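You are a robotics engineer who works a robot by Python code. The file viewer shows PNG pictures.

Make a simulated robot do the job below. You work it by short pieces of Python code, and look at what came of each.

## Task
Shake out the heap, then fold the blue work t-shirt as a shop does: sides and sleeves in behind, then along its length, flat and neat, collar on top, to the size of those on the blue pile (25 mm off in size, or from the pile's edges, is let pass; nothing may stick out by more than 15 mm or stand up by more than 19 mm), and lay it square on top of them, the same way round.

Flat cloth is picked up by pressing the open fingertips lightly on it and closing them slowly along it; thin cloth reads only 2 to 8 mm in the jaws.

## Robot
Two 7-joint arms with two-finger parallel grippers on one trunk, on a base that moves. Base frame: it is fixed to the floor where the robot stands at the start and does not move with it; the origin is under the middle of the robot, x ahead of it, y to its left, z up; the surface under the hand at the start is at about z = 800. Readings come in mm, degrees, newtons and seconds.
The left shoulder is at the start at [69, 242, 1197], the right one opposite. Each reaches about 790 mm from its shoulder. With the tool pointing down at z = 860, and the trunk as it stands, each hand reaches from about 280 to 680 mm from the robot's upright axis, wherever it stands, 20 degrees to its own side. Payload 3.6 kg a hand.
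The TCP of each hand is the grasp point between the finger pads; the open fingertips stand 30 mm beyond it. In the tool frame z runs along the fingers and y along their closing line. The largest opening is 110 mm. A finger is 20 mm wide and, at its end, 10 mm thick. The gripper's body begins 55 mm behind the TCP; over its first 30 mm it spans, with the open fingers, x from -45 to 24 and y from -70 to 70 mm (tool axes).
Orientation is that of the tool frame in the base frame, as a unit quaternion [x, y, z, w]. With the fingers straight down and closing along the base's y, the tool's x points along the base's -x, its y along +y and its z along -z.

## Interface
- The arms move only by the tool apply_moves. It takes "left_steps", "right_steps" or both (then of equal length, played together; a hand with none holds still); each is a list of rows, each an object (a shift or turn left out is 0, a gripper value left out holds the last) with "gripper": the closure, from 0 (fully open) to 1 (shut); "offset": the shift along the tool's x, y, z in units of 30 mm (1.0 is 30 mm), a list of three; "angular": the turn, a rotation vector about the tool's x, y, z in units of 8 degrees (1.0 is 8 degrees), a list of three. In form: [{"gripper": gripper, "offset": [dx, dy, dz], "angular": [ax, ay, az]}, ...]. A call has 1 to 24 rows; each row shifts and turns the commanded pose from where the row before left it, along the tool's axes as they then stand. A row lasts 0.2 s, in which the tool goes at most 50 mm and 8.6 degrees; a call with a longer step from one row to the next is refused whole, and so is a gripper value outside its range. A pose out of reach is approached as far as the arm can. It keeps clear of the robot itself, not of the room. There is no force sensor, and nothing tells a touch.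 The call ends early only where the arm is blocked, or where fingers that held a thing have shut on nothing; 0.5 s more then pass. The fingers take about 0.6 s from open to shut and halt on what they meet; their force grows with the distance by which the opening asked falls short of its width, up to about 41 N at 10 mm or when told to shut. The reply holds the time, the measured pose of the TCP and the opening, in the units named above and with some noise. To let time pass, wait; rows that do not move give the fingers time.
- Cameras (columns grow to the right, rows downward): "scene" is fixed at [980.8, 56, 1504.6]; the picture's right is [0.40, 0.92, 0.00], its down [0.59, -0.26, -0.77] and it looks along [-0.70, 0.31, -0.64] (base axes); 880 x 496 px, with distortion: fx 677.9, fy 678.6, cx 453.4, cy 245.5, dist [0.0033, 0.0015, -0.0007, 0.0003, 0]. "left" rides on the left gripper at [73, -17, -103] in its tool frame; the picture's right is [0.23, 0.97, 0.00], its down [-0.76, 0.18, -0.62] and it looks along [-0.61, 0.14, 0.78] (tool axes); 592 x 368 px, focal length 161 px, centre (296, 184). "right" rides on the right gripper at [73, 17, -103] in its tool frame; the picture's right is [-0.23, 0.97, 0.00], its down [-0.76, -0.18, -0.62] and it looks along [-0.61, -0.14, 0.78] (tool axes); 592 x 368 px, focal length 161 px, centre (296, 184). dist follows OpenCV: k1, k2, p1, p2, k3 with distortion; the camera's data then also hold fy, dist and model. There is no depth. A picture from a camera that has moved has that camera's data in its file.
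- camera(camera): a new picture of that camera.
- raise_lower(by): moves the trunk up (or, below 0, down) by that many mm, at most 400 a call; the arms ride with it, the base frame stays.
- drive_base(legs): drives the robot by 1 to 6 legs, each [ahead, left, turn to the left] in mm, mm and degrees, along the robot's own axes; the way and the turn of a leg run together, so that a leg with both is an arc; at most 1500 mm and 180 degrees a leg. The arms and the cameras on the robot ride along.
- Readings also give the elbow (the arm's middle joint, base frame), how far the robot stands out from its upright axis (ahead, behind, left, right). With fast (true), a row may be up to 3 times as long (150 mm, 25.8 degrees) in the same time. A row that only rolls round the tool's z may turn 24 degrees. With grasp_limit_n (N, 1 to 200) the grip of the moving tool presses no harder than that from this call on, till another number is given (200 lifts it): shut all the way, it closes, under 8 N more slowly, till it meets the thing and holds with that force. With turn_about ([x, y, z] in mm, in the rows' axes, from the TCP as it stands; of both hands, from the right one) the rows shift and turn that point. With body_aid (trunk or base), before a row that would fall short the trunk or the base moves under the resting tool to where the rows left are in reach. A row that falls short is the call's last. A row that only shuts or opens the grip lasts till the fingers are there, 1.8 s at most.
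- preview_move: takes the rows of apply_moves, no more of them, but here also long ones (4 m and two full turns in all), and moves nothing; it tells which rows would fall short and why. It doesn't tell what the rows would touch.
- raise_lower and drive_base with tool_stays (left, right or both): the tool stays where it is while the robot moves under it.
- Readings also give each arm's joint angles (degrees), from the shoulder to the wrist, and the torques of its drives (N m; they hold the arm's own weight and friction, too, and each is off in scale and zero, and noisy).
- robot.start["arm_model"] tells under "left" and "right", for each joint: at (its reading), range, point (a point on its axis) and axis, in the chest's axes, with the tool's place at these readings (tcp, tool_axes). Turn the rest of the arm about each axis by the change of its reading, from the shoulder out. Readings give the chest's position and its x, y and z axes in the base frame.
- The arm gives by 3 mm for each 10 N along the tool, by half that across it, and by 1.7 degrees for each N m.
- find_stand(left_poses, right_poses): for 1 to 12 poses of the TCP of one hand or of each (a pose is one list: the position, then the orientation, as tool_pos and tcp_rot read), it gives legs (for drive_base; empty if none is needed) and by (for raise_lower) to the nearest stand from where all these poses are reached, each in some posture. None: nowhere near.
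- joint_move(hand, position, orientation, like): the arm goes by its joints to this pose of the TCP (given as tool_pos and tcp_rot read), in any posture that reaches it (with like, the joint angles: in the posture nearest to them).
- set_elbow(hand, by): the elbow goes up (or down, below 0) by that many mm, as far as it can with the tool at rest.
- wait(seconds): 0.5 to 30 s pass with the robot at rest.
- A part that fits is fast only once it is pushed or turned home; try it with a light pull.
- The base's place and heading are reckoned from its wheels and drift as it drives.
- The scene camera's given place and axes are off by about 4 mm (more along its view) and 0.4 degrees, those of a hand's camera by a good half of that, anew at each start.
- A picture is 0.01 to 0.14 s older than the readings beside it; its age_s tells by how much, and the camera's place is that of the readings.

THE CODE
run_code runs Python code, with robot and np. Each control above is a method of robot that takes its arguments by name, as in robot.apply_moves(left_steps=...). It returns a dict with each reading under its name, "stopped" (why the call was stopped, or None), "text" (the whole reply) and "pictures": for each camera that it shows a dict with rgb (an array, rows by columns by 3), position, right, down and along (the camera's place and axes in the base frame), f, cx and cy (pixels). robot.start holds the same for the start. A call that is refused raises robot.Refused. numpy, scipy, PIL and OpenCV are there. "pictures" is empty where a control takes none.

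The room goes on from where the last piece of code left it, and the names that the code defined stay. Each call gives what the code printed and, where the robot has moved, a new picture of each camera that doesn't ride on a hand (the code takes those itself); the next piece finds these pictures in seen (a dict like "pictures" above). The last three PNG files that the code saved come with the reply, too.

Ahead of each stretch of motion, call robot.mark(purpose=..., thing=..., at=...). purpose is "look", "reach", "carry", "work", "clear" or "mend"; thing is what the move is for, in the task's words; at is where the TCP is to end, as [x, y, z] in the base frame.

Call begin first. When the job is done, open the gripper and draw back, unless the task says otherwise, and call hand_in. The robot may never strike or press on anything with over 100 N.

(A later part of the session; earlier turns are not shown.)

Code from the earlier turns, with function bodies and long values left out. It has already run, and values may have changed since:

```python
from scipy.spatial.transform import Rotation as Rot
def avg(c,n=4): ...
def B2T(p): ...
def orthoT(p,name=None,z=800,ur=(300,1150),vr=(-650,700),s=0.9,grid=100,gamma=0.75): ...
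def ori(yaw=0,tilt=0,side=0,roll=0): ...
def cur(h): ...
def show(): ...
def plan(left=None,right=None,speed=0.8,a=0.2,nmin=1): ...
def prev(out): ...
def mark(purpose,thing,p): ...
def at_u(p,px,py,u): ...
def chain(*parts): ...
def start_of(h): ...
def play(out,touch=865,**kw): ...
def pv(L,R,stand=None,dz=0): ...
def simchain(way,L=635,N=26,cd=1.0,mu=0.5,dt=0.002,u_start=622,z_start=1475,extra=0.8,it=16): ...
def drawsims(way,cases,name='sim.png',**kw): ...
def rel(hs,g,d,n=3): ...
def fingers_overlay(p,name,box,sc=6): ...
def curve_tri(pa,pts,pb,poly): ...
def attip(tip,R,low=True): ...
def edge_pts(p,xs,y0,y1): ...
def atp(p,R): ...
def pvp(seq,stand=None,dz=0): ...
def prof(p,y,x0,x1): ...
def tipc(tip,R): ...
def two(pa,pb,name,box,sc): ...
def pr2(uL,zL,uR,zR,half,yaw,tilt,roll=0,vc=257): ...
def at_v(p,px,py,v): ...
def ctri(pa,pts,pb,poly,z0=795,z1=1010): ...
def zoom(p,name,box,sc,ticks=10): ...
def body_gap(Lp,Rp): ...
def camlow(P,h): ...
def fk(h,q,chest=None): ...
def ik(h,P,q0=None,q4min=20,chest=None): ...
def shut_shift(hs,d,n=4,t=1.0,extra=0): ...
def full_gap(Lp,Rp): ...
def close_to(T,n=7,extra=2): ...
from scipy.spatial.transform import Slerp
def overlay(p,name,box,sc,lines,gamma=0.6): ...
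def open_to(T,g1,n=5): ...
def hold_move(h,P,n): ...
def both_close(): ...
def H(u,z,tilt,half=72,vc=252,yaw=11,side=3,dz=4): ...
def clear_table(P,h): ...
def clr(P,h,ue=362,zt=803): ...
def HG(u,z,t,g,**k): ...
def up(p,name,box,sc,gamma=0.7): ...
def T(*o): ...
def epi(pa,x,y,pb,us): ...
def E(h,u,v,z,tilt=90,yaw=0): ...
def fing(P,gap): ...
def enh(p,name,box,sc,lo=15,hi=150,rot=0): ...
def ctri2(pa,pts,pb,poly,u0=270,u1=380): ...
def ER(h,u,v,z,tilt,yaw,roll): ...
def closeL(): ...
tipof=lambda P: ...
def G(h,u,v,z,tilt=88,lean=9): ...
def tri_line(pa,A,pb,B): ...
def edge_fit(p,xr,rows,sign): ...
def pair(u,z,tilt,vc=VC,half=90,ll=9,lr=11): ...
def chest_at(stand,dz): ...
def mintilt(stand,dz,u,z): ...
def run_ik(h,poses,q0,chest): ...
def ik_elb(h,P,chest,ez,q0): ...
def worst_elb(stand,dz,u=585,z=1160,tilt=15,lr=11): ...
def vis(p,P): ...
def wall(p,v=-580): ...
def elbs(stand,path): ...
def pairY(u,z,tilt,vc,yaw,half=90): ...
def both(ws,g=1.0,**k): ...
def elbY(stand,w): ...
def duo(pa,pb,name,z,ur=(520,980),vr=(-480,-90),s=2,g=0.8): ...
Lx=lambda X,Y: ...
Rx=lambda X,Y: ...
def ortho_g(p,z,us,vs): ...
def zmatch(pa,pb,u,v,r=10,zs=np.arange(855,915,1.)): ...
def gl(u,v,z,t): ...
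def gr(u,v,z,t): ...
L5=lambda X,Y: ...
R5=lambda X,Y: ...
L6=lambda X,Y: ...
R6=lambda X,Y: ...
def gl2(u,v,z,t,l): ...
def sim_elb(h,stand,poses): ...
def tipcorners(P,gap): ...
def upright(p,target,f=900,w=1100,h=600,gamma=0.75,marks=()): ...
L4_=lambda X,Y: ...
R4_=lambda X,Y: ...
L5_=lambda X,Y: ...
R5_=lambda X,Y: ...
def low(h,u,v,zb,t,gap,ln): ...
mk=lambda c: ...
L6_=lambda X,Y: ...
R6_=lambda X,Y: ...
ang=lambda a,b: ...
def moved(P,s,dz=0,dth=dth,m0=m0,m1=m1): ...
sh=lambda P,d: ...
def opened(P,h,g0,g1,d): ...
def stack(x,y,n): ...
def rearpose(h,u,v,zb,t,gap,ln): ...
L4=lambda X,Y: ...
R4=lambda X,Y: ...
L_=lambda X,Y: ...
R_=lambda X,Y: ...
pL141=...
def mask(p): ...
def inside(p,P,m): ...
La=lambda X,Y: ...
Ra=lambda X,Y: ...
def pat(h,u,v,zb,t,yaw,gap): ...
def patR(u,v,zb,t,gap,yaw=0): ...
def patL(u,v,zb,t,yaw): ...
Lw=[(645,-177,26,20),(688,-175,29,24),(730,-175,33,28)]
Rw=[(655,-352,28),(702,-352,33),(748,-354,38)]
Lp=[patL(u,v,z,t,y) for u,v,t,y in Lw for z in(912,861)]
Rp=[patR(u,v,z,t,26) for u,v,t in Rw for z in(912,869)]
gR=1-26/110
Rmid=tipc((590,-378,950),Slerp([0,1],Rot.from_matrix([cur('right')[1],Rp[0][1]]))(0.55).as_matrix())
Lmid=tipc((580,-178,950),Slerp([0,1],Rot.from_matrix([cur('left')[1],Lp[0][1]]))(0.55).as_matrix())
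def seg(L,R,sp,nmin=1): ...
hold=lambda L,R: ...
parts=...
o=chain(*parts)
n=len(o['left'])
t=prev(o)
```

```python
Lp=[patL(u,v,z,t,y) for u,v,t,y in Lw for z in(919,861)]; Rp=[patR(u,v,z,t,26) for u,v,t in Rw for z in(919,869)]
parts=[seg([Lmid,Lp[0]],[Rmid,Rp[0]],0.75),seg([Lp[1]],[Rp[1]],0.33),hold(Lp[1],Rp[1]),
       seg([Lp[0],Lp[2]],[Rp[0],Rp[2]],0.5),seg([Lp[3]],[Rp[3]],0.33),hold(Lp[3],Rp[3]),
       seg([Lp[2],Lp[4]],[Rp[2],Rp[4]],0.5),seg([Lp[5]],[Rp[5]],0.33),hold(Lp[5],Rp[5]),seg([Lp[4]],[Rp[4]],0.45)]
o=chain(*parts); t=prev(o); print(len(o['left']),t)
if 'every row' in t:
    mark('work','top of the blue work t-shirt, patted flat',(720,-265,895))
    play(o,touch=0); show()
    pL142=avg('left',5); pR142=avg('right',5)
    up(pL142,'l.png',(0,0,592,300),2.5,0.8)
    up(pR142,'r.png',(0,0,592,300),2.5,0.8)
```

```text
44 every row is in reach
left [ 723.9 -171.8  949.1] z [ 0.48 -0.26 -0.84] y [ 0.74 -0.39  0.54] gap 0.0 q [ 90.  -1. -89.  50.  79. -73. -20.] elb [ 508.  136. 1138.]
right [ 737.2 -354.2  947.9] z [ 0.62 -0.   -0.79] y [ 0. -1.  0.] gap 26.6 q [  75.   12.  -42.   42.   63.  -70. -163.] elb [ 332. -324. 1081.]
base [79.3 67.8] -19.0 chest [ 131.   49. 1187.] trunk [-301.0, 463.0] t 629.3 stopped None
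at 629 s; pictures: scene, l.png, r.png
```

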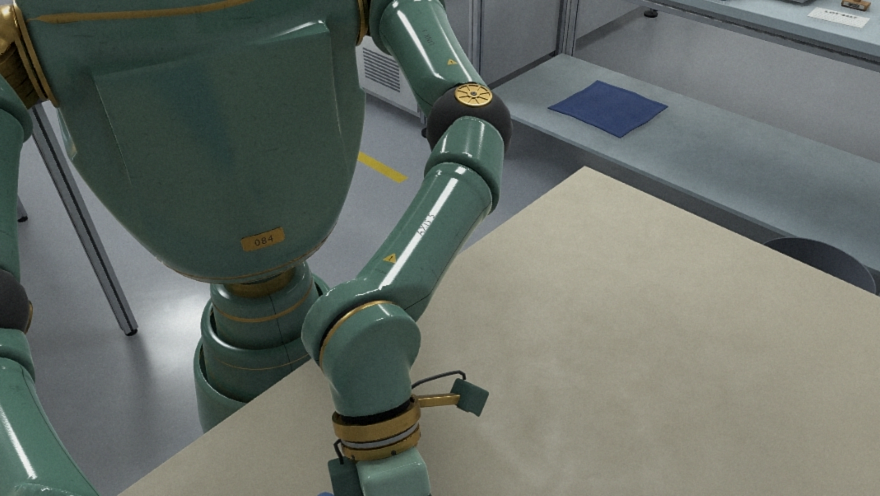

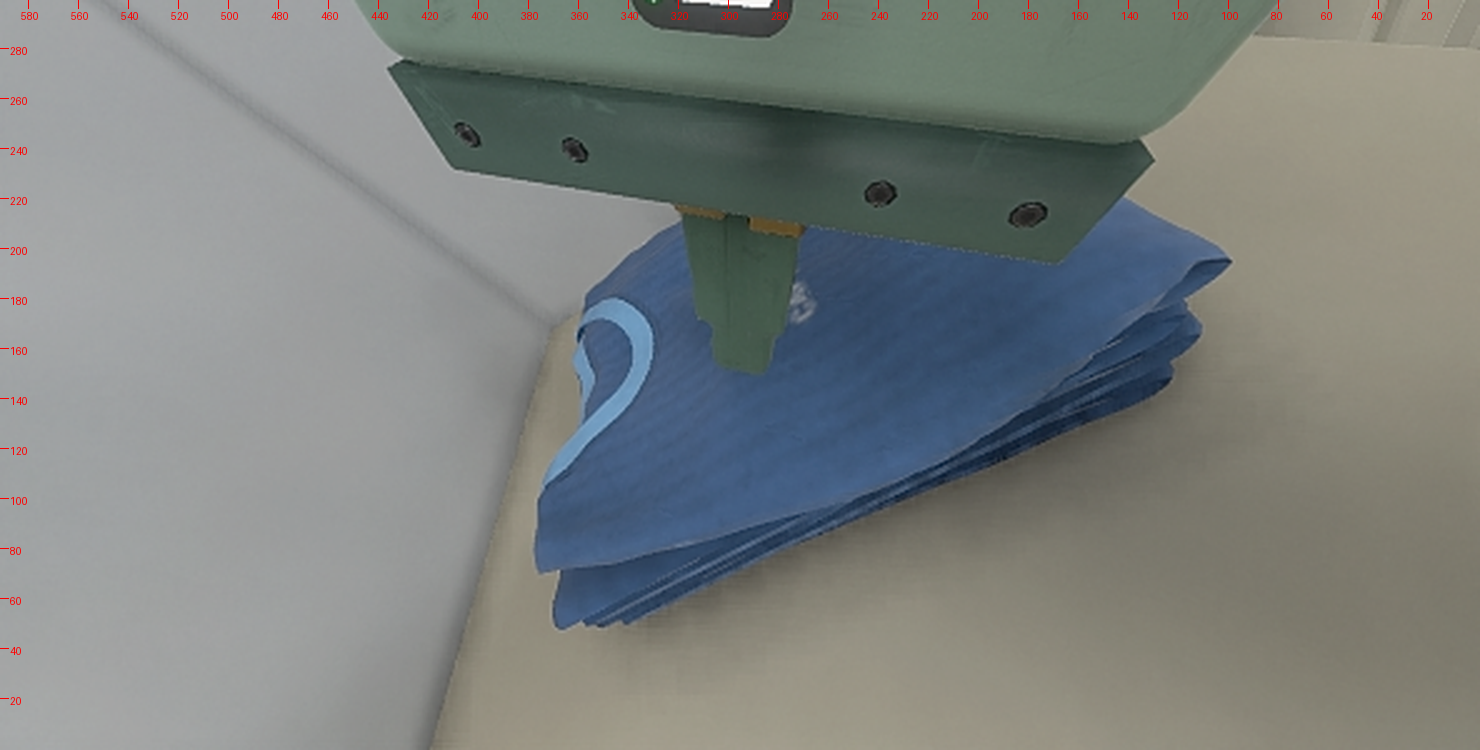

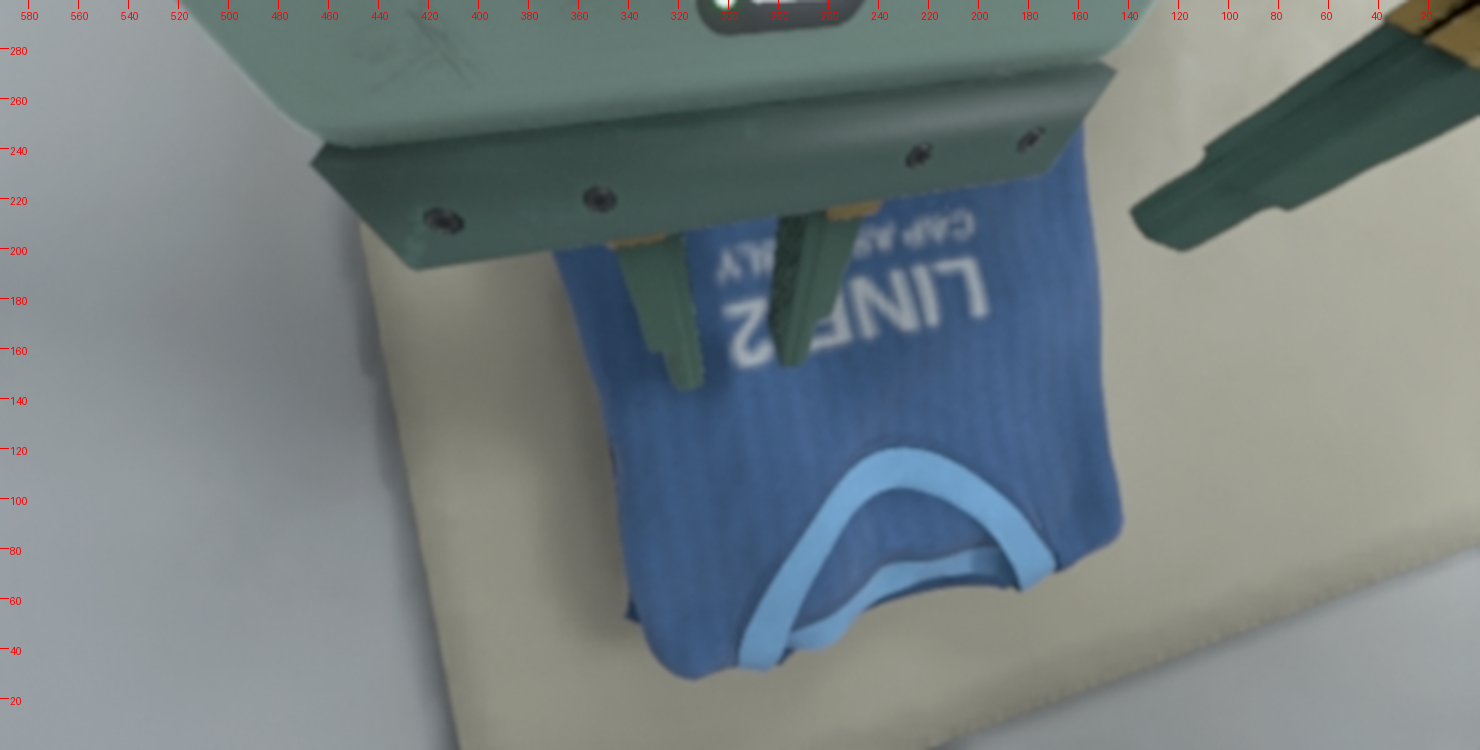

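```python
mark('clear','folded blue work t-shirt',(510,-270,970))
FR=tipc((560,-335,1010),ori(0,48,0,180))
o=plan(left=[(*gl(610,-178,955,40),0.7),(*gl(535,-185,915,66),0.0)],right=[(*tipc((660,-348,975),ori(0,42,0,180)),0.4),(*FR,0.0)],speed=0.65)
print(len(o['left']),'min gap',min(full_gap(a,b) for a,b in zip(o['left'],o['right'])))
print([(int(tipcorners(P,110*(1-P[2]))[np.argmin(tipcorners(P,110*(1-P[2]))[:,2]),0]),int(tipcorners(P,110*(1-P[2]))[:,2].min())) for P in o['left']])
print(*sim_elb('right',(79.4,67.7,-18.8),[FR]))
t=prev(o); print(t)
```

```text
10 min gap 33.0
[(724, 921), (693, 930), (654, 936), (618, 938), (588, 936), (561, 925), (539, 907), (522, 883), (512, 862), (509, 855)]
[(0, [158.0, -451.0, 1042.0])] [-488]
every row is in reach
at 629 s; pictures: scene
```

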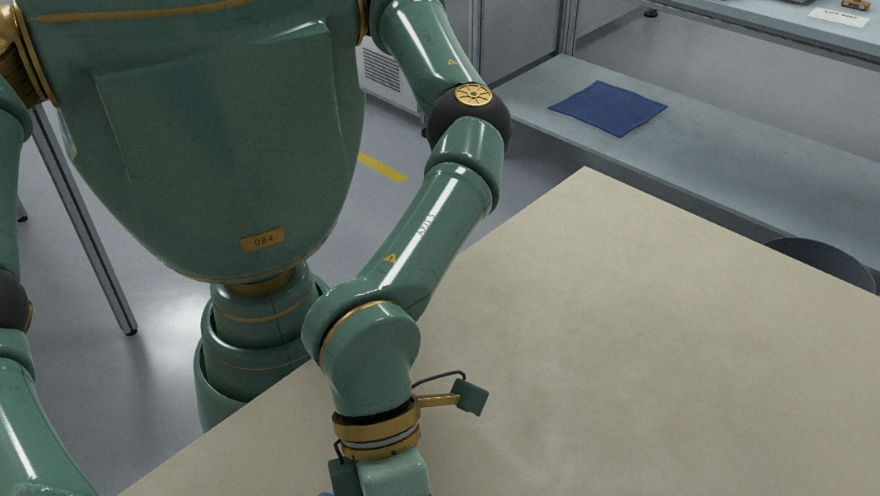

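```python
import inspect
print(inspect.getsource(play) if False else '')
print({k:(len(v) if hasattr(v,'__len__') else v) for k,v in o.items()} if isinstance(o,dict) else type(o))
play(o); show()
```

```text
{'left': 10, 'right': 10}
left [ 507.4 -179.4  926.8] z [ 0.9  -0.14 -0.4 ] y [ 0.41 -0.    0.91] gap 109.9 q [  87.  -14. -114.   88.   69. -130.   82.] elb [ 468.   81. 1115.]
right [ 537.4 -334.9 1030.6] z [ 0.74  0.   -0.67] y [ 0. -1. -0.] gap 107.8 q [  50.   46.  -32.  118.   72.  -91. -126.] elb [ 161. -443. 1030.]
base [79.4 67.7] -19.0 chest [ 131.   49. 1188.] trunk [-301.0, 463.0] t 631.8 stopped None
at 632 s; pictures: scene
```

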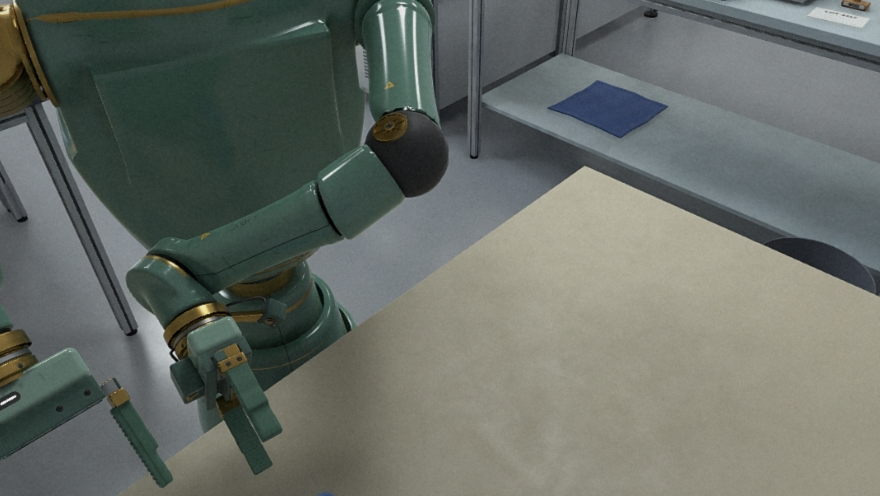

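```python
pLF=avg('left',5); pRF=avg('right',5)
from PIL import Image
import inspect
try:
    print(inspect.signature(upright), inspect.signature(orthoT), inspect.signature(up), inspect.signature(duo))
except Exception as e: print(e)
a=np.clip(pLF['rgb'],0,255).astype(np.uint8); b=np.clip(pRF['rgb'],0,255).astype(np.uint8)
Image.fromarray(a).resize((1184,736),Image.LANCZOS).save('finL.png')
Image.fromarray(b).resize((1184,736),Image.LANCZOS).save('finR.png')
```

```text
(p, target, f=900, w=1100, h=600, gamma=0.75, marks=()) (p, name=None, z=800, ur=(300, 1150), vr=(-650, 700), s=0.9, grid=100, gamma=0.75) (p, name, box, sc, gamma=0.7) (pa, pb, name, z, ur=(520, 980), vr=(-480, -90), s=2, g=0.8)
at 632 s; pictures: finL.png, finR.png
```

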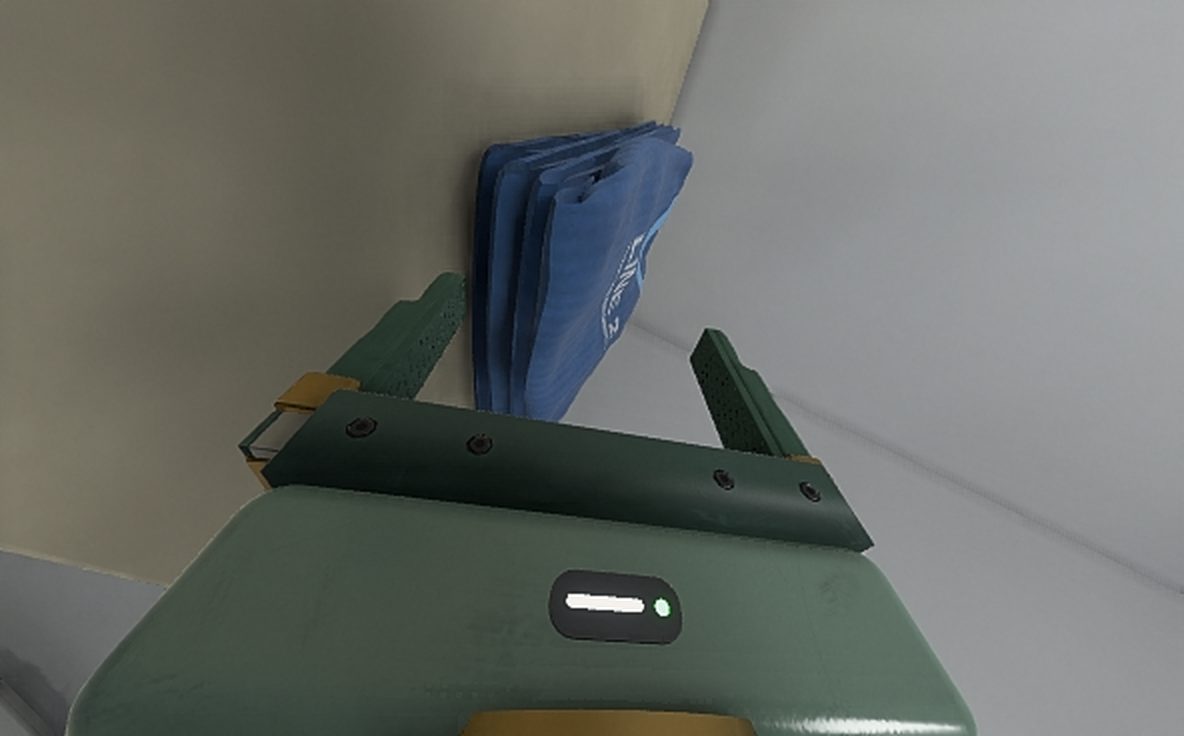

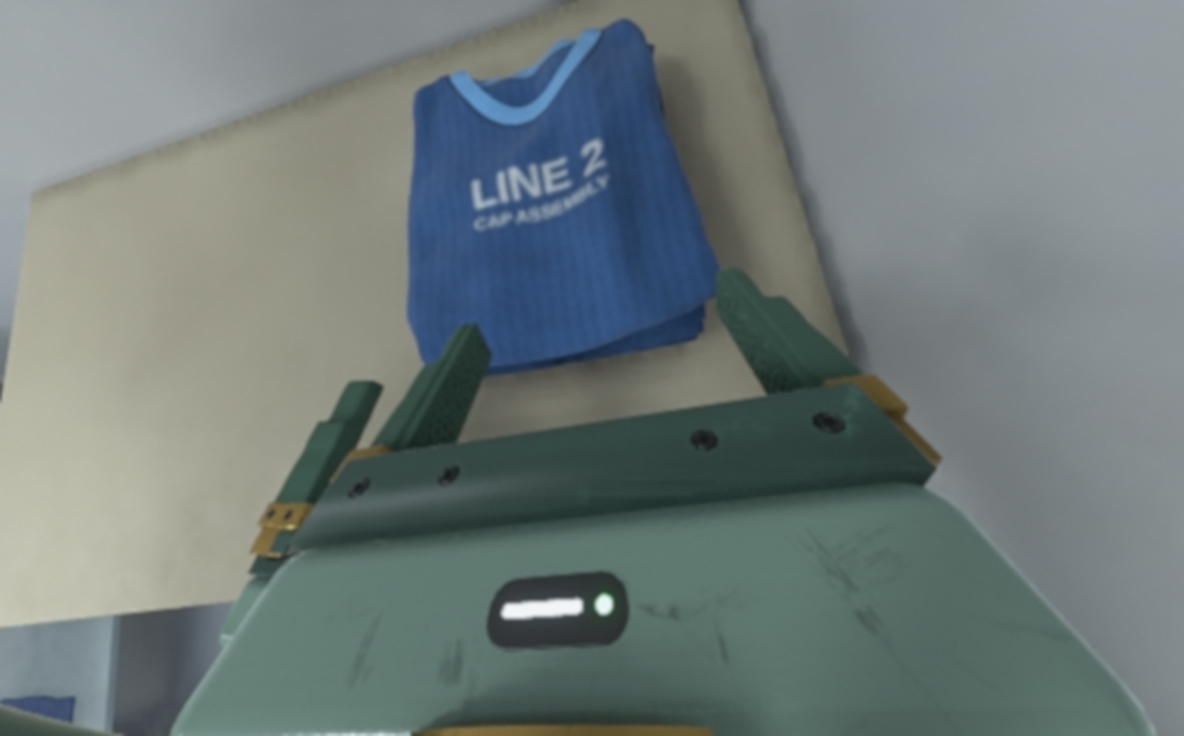

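```python
im,bp=upright(pLF,(740,-290,870),f=900,w=1200,h=600)
(im if hasattr(im,'save') else Image.fromarray(im)).save('uL.png')
im2,bp2=upright(pRF,(750,-290,880),f=900,w=1000,h=800)
(im2 if hasattr(im2,'save') else Image.fromarray(im2)).save('uR.png')
duo(pLF,pRF,'duoF.png',882)
```

```text
at 632 s; pictures: uL.png, uR.png, duoF.png
```

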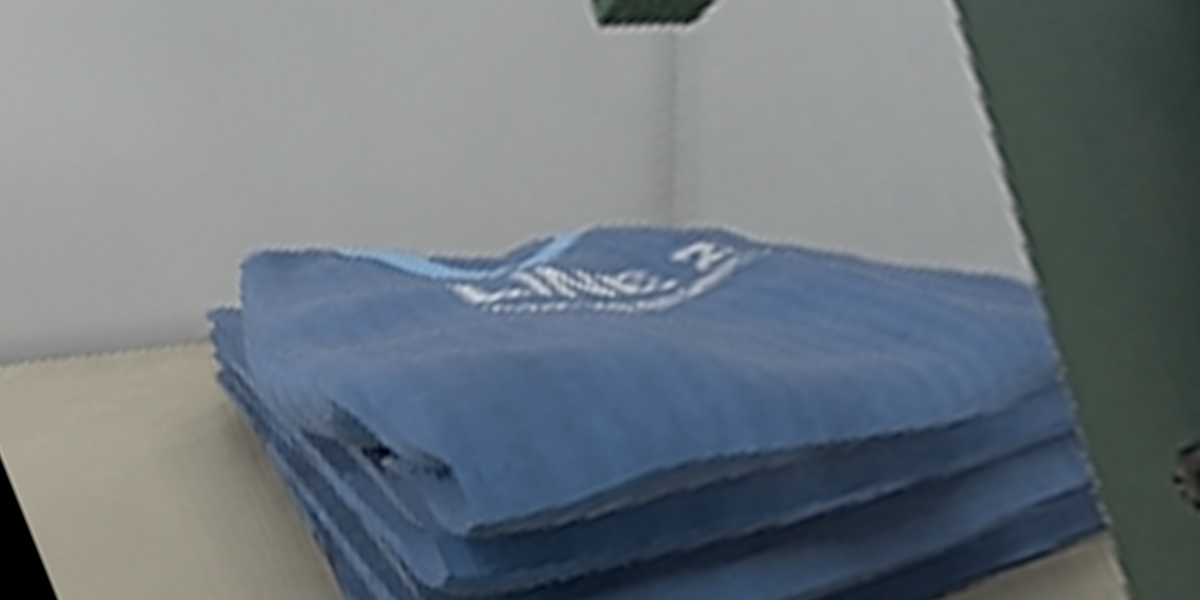

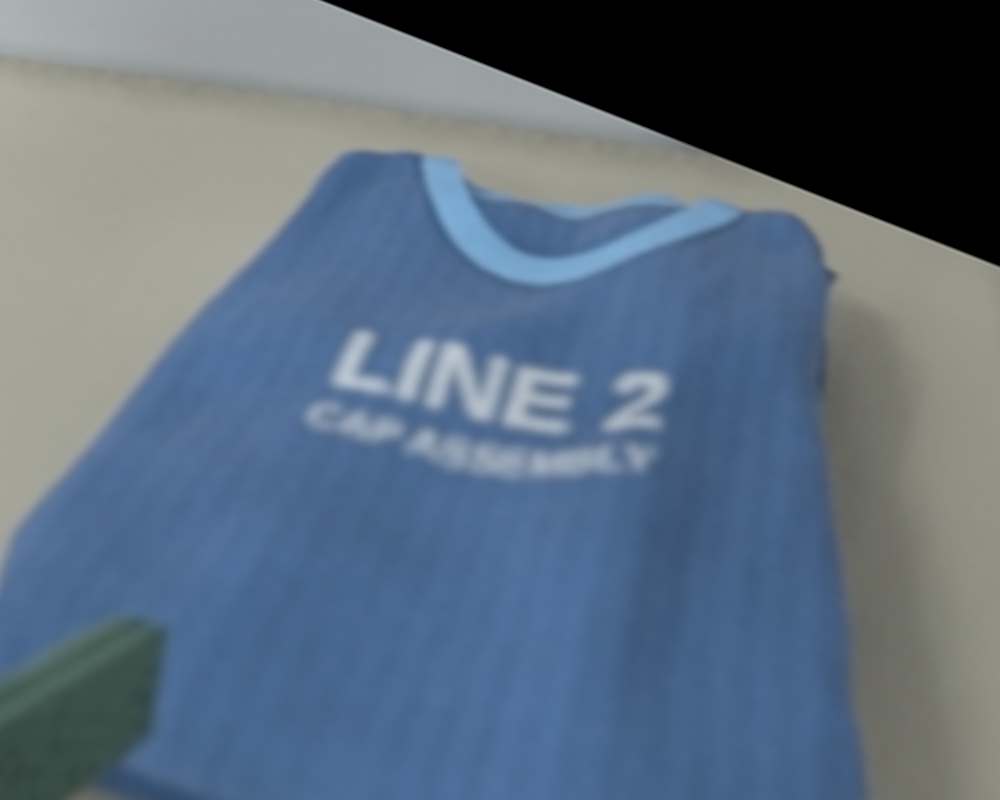

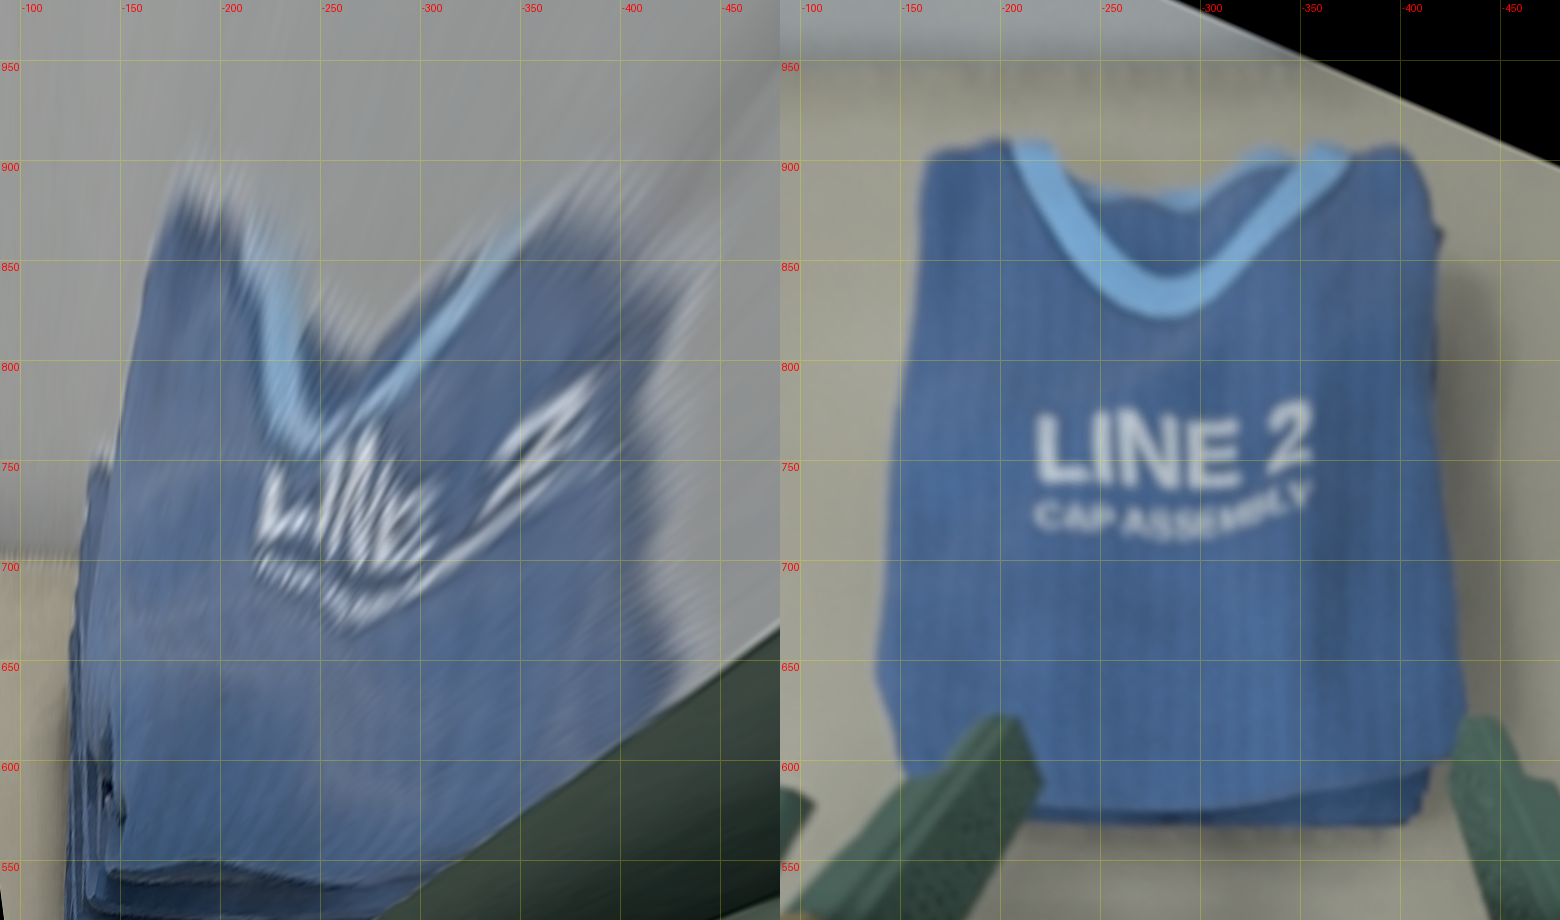

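```python
cL=B2T(np.array(pLF['position'])); cR=B2T(np.array(pRF['position']))
print(cL,cR)
def tri2(a,b,z=882):
    A=np.array([a[0],a[1],z],float); B=np.array([b[0],b[1],z],float)
    d1=A-cL; d1/=np.linalg.norm(d1); d2=B-cR; d2/=np.linalg.norm(d2)
    M=np.array([d1,-d2]).T; t=np.linalg.lstsq(M,cR-cL,rcond=None)[0]
    P1=cL+t[0]*d1; P2=cR+t[1]*d2
    return np.round((P1+P2)/2,0), round(float(np.linalg.norm(P1-P2)),1)
for n,a,b in [('Ltop',(745,-228),(772,-221)),('Lbot',(710,-222),(741,-221)),('Ebot',(697,-285),(738,-300)),('2top',(788,-382),(778,-347)),('2bot',(728,-330),(745,-337)),('Y',(762,-400),(738,-355)),('collar V',(752,-245),(822,-283)),('Lsh',(890,-183),(903,-165)),('Rsh',(893,-385),(907,-398)),('corner L',(543,-143),(585,-155))]:
    print(n,tri2(a,b))
# silhouette of ridge from left view
for px in [(620,225),(680,224),(740,232),(800,243),(860,255),(930,265),(1000,276)]:
    print(px, bp(*px) if True else '')
```

```text
'down': array([-0.2836, -0.8432,  0.4568]), 'along': array([ 0.9088, -0.3884, -0.1527]), 'f': 161.1, 'cx': 296.0, 'cy': 184.0, 'age_s': 0.036, 'rgb': array([[[109, 105,  91],
        [115, 111,  97],
        [114, 109,  96],
        ...,
        [165, 168, 169],
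        [165, 168, 169],
        [164, 167, 169]],

       [[115, 111,  97],
        [112, 108,  94],
        [113, 109,  95],
        ...,
        [165, 168, 169],
        [165, 168, 169],
        [164, 167, 168]],

       [[113, 109,  95],
        [112, 108,  95],
        [112, 108,  93],
        ...,
        [165, 168, 169],
        [165, 168, 169],
        [165, 169, 169]],

       ...,

       [[100, 104,  99],
        [100, 103,  99],
        [100, 102,  99],
        ...,
        [147, 150, 151],
        [147, 150, 151],
        [147, 149, 150]],

       [[101, 104,  99],
        [100, 103,  99],
        [101, 104, 100],
        ...,
        [148, 151, 151],
        [147, 151, 151],
        [148, 150, 151]],

       [[101, 104, 100],
        [101, 104, 100],
        [102, 105, 100],
        ...,
        [147, 150, 150],
        [147, 150, 150],
        [146, 148, 150]]], shape=(368, 592, 3), dtype=uint8)}, np.float64(312.9925742359005), np.float64(161.9110352106335))
(740, 232) ({'position': array([419.5,  79. , 949.2]), 'right': array([0.3061, 0.3718, 0.8764]), 'down': array([-0.2836, -0.8432,  0.4568]), 'along': array([ 0.9088, -0.3884, -0.1527]), 'f': 161.1, 'cx': 296.0, 'cy': 184.0, 'age_s': 0.036, 'rgb': array([[[109, 105,  91],
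        [115, 111,  97],
        [114, 109,  96],
        ...,
        [165, 168, 169],
        [165, 168, 169],
        [164, 167, 169]],

       [[115, 111,  97],
        [112, 108,  94],
        [113, 109,  95],
        ...,
        [165, 168, 169],
        [165, 168, 169],
        [164, 167, 168]],

       [[113, 109,  95],
        [112, 108,  95],
        [112, 108,  93],
        ...,
        [165, 168, 169],
        [165, 168, 169],
        [165, 169, 169]],

       ...,

       [[100, 104,  99],
        [100, 103,  99],
        [100, 102,  99],
        ...,
        [147, 150, 151],
        [147, 150, 151],
        [147, 149, 150]],

       [[101, 104,  99],
        [100, 103,  99],
        [101, 104, 100],
        ...,
        [148, 151, 151],
        [147, 151, 151],
        [148, 150, 151]],

       [[101, 104, 100],
        [101, 104, 100],
        [102, 105, 100],
        ...,
        [147, 150, 150],
        [147, 150, 150],
        [146, 148, 150]]], shape=(368, 592, 3), dtype=uint8)}, np.float64(307.0402982794791), np.float64(170.99785956948602))
(800, 243) ({'position': array([419.5,  79. , 949.2]), 'right': array([0.3061, 0.3718, 0.8764]), 'down': array([-0.2836, -0.8432,  0.4568]), 'along': array([ 0.9088, -0.3884, -0.1527]), 'f': 161.1, 'cx': 296.0, 'cy': 184.0, 'age_s': 0.036, 'rgb': array([[[109, 105,  91],
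        [115, 111,  97],
        [114, 109,  96],
        ...,
        [165, 168, 169],
        [165, 168, 169],
        [164, 167, 169]],

       [[115, 111,  97],
        [112, 108,  94],
        [113, 109,  95],
        ...,
        [165, 168, 169],
        [165, 168, 169],
        [164, 167, 168]],

       [[113, 109,  95],
        [112, 108,  95],
        [112, 108,  93],
        ...,
        [165, 168, 169],
        [165, 168, 169],
        [165, 169, 169]],

       ...,

       [[100, 104,  99],
        [100, 103,  99],
        [100, 102,  99],
        ...,
        [147, 150, 151],
        [147, 150, 151],
        [147, 149, 150]],

       [[101, 104,  99],
        [100, 103,  99],
        [101, 104, 100],
        ...,
        [148, 151, 151],
        [147, 151, 151],
        [148, 150, 151]],

       [[101, 104, 100],
        [101, 104, 100],
        [102, 105, 100],
        ...,
        [147, 150, 150],
        [147, 150, 150],
        [146, 148, 150]]], shape=(368, 592, 3), dtype=uint8)}, np.float64(300.80398502142083), np.float64(179.57526238424293))
(860, 255) ({'position': array([419.5,  79. , 949.2]), 'right': array([0.3061, 0.3718, 0.8764]), 'down': array([-0.2836, -0.8432,  0.4568]), 'along': array([ 0.9088, -0.3884, -0.1527]), 'f': 161.1, 'cx': 296.0, 'cy': 184.0, 'age_s': 0.036, 'rgb': array([[[109, 105,  91],
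        [115, 111,  97],
        [114, 109,  96],
        ...,
        [165, 168, 169],
        [165, 168, 169],
        [164, 167, 169]],

       [[115, 111,  97],
        [112, 108,  94],
        [113, 109,  95],
        ...,
        [165, 168, 169],
        [165, 168, 169],
        [164, 167, 168]],

       [[113, 109,  95],
        [112, 108,  95],
        [112, 108,  93],
        ...,
        [165, 168, 169],
        [165, 168, 169],
        [165, 169, 169]],

       ...,

       [[100, 104,  99],
        [100, 103,  99],
        [100, 102,  99],
        ...,
        [147, 150, 151],
        [147, 150, 151],
        [147, 149, 150]],

       [[101, 104,  99],
        [100, 103,  99],
        [101, 104, 100],
        ...,
        [148, 151, 151],
        [147, 151, 151],
        [148, 150, 151]],

       [[101, 104, 100],
        [101, 104, 100],
        [102, 105, 100],
        ...,
        [147, 150, 150],
        [147, 150, 150],
        [146, 148, 150]]], shape=(368, 592, 3), dtype=uint8)}, np.float64(294.60669748428256), np.float64(187.8130805610107))
(930, 265) ({'position': array([419.5,  79. , 949.2]), 'right': array([0.3061, 0.3718, 0.8764]), 'down': array([-0.2836, -0.8432,  0.4568]), 'along': array([ 0.9088, -0.3884, -0.1527]), 'f': 161.1, 'cx': 296.0, 'cy': 184.0, 'age_s': 0.036, 'rgb': array([[[109, 105,  91],
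        [115, 111,  97],
        [114, 109,  96],
        ...,
        [165, 168, 169],
        [165, 168, 169],
        [164, 167, 169]],

       [[115, 111,  97],
        [112, 108,  94],
        [113, 109,  95],
        ...,
        [165, 168, 169],
        [165, 168, 169],
        [164, 167, 168]],

       [[113, 109,  95],
        [112, 108,  95],
        [112, 108,  93],
        ...,
        [165, 168, 169],
        [165, 168, 169],
        [165, 169, 169]],

       ...,

       [[100, 104,  99],
        [100, 103,  99],
        [100, 102,  99],
        ...,
        [147, 150, 151],
        [147, 150, 151],
        [147, 149, 150]],

       [[101, 104,  99],
        [100, 103,  99],
        [101, 104, 100],
        ...,
        [148, 151, 151],
        [147, 151, 151],
        [148, 150, 151]],

       [[101, 104, 100],
        [101, 104, 100],
        [102, 105, 100],
        ...,
        [147, 150, 150],
        [147, 150, 150],
        [146, 148, 150]]], shape=(368, 592, 3), dtype=uint8)}, np.float64(288.2315668683746), np.float64(197.38201559551894))
(1000, 276) ({'position': array([419.5,  79. , 949.2]), 'right': array([0.3061, 0.3718, 0.8764]), 'down': array([-0.2836, -0.8432,  0.4568]), 'along': array([ 0.9088, -0.3884, -0.1527]), 'f': 161.1, 'cx': 296.0, 'cy': 184.0, 'age_s': 0.036, 'rgb': array([[[109, 105,  91],
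        [115, 111,  97],
        [114, 109,  96],
        ...,
        [165, 168, 169],
        [165, 168, 169],
        [164, 167, 169]],

       [[115, 111,  97],
        [112, 108,  94],
        [113, 109,  95],
        ...,
        [165, 168, 169],
        [165, 168, 169],
        [164, 167, 168]],

       [[113, 109,  95],
        [112, 108,  95],
        [112, 108,  93],
        ...,
        [165, 168, 169],
        [165, 168, 169],
        [165, 169, 169]],

       ...,

       [[100, 104,  99],
        [100, 103,  99],
        [100, 102,  99],
        ...,
        [147, 150, 151],
        [147, 150, 151],
        [147, 149, 150]],

       [[101, 104,  99],
        [100, 103,  99],
        [101, 104, 100],
        ...,
        [148, 151, 151],
        [147, 151, 151],
        [148, 150, 151]],

       [[101, 104, 100],
        [101, 104, 100],
        [102, 105, 100],
        ...,
        [147, 150, 150],
        [147, 150, 150],
        [146, 148, 150]]], shape=(368, 592, 3), dtype=uint8)}, np.float64(281.93146535095343), np.float64(206.54362415243853))
at 632 s; pictures: none, as the robot has not moved
```

```python
print(np.round(cL),np.round(cR))
for n,a,b in [('Ltop',(745,-228),(772,-221)),('Lbot',(710,-222),(741,-221)),('Ebot',(697,-285),(738,-300)),('2top',(788,-382),(778,-347)),('2bot',(728,-330),(745,-337)),('Y',(762,-400),(738,-355)),('collar V',(752,-245),(822,-283)),('Lsh',(890,-183),(903,-165)),('Rsh',(893,-385),(907,-398)),('corner L',(543,-143),(585,-155))]:
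    print(n,tri2(a,b))
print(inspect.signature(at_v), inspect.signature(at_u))
for px in [(620,225),(680,224),(740,232),(800,243),(860,255),(930,265),(1000,276)]:
    q=bp(*px)
    print(px,[np.round(at_v(*q,vv),0).tolist() for vv in (-365,-385,-410)])
```

```text
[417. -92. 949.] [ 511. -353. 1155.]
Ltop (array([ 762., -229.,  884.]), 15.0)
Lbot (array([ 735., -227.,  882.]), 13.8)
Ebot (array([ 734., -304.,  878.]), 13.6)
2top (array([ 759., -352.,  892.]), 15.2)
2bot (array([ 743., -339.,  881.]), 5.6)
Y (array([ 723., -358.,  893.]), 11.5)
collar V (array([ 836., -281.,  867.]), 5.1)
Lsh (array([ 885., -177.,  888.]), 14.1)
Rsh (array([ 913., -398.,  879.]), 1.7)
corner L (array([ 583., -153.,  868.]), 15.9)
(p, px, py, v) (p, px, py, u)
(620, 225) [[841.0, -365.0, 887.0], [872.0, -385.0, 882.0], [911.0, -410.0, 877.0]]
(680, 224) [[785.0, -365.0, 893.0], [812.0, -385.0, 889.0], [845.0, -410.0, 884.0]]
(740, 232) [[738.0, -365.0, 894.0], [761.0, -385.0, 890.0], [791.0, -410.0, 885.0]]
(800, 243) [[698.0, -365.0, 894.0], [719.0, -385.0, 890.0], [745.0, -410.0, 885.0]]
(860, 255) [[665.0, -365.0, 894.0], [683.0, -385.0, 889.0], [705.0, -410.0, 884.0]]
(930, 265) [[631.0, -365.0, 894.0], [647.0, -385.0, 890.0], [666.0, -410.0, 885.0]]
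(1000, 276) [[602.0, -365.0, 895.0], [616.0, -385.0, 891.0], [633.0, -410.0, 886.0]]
at 632 s; pictures: none, as the robot has not moved
```

```python
im,bp=upright(pLF,(700,-230,850),f=1000,w=1400,h=800)
(im if hasattr(im,'save') else Image.fromarray(im)).save('uL2.png')
try:
    im3,bp3=upright(pL141,(740,-290,870),f=900,w=1200,h=600)
    (im3 if hasattr(im3,'save') else Image.fromarray(im3)).save('uL141.png')
    print(np.round(B2T(np.array(pL141['position']))))
except Exception as e: print(e)
```

```text
[417. -95. 949.]
at 632 s; pictures: uL2.png, uL141.png
```

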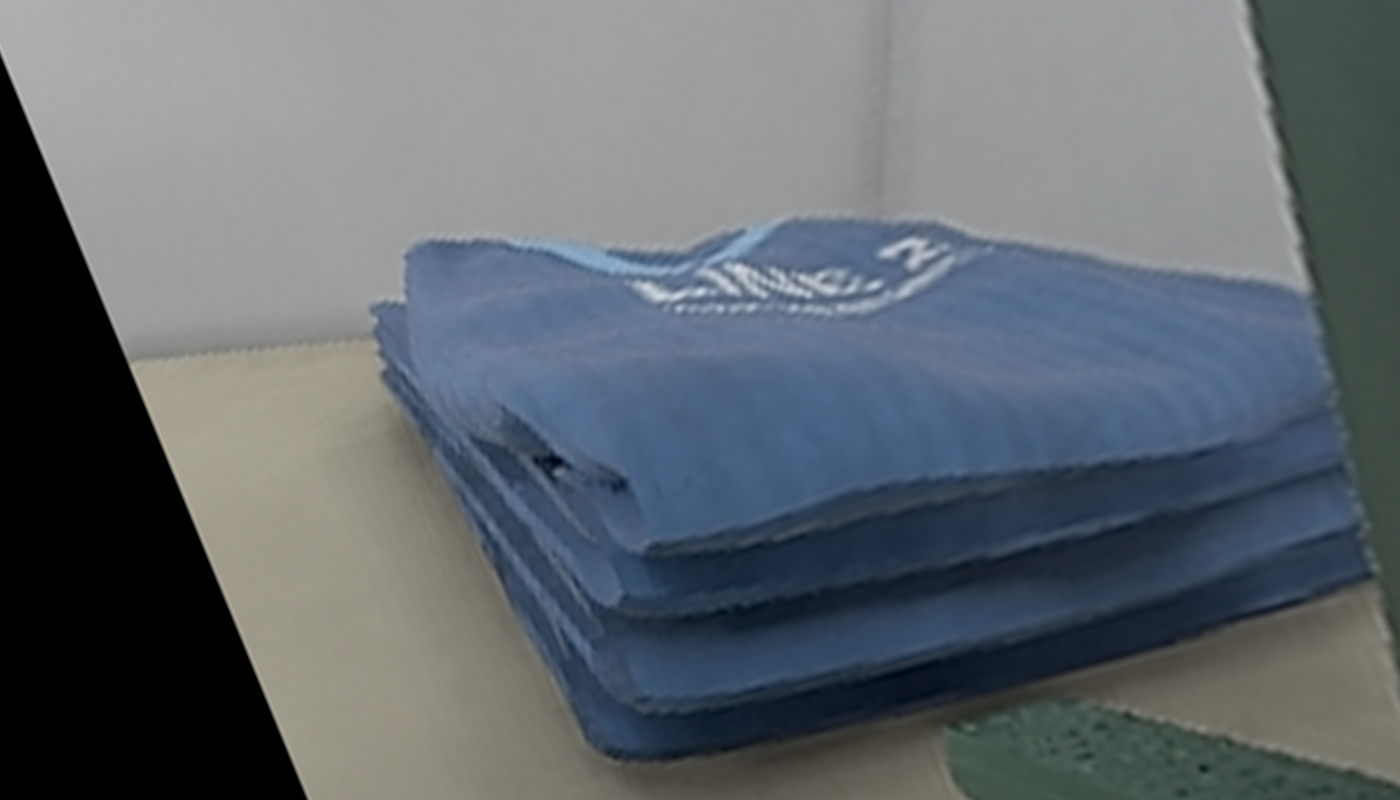

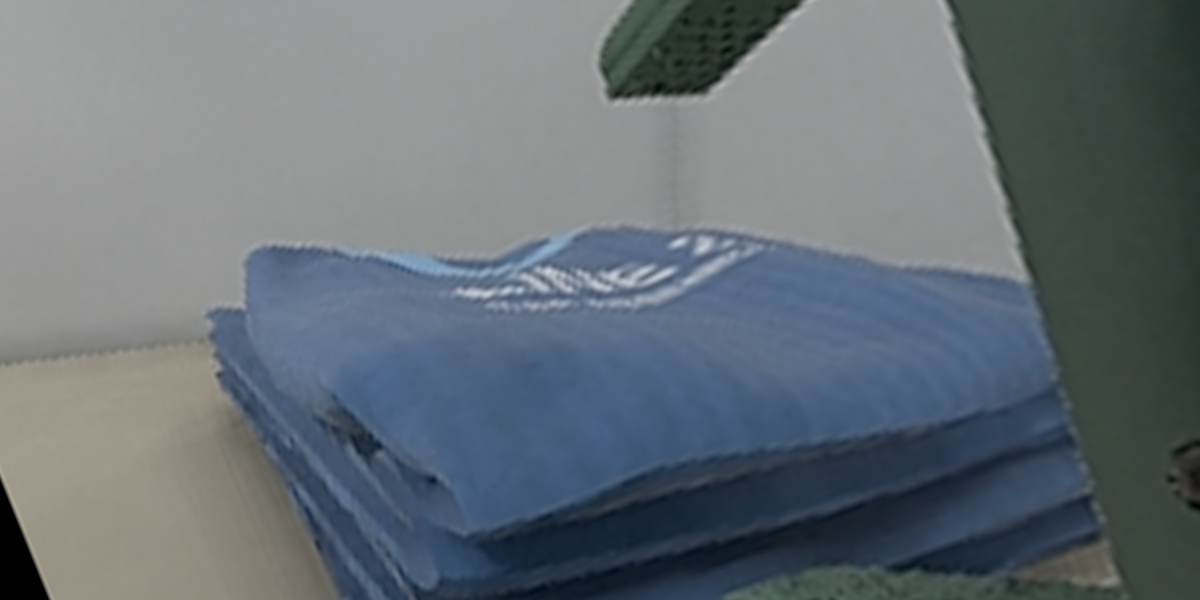

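Request:
hand_in()

```text
Handed in.
```

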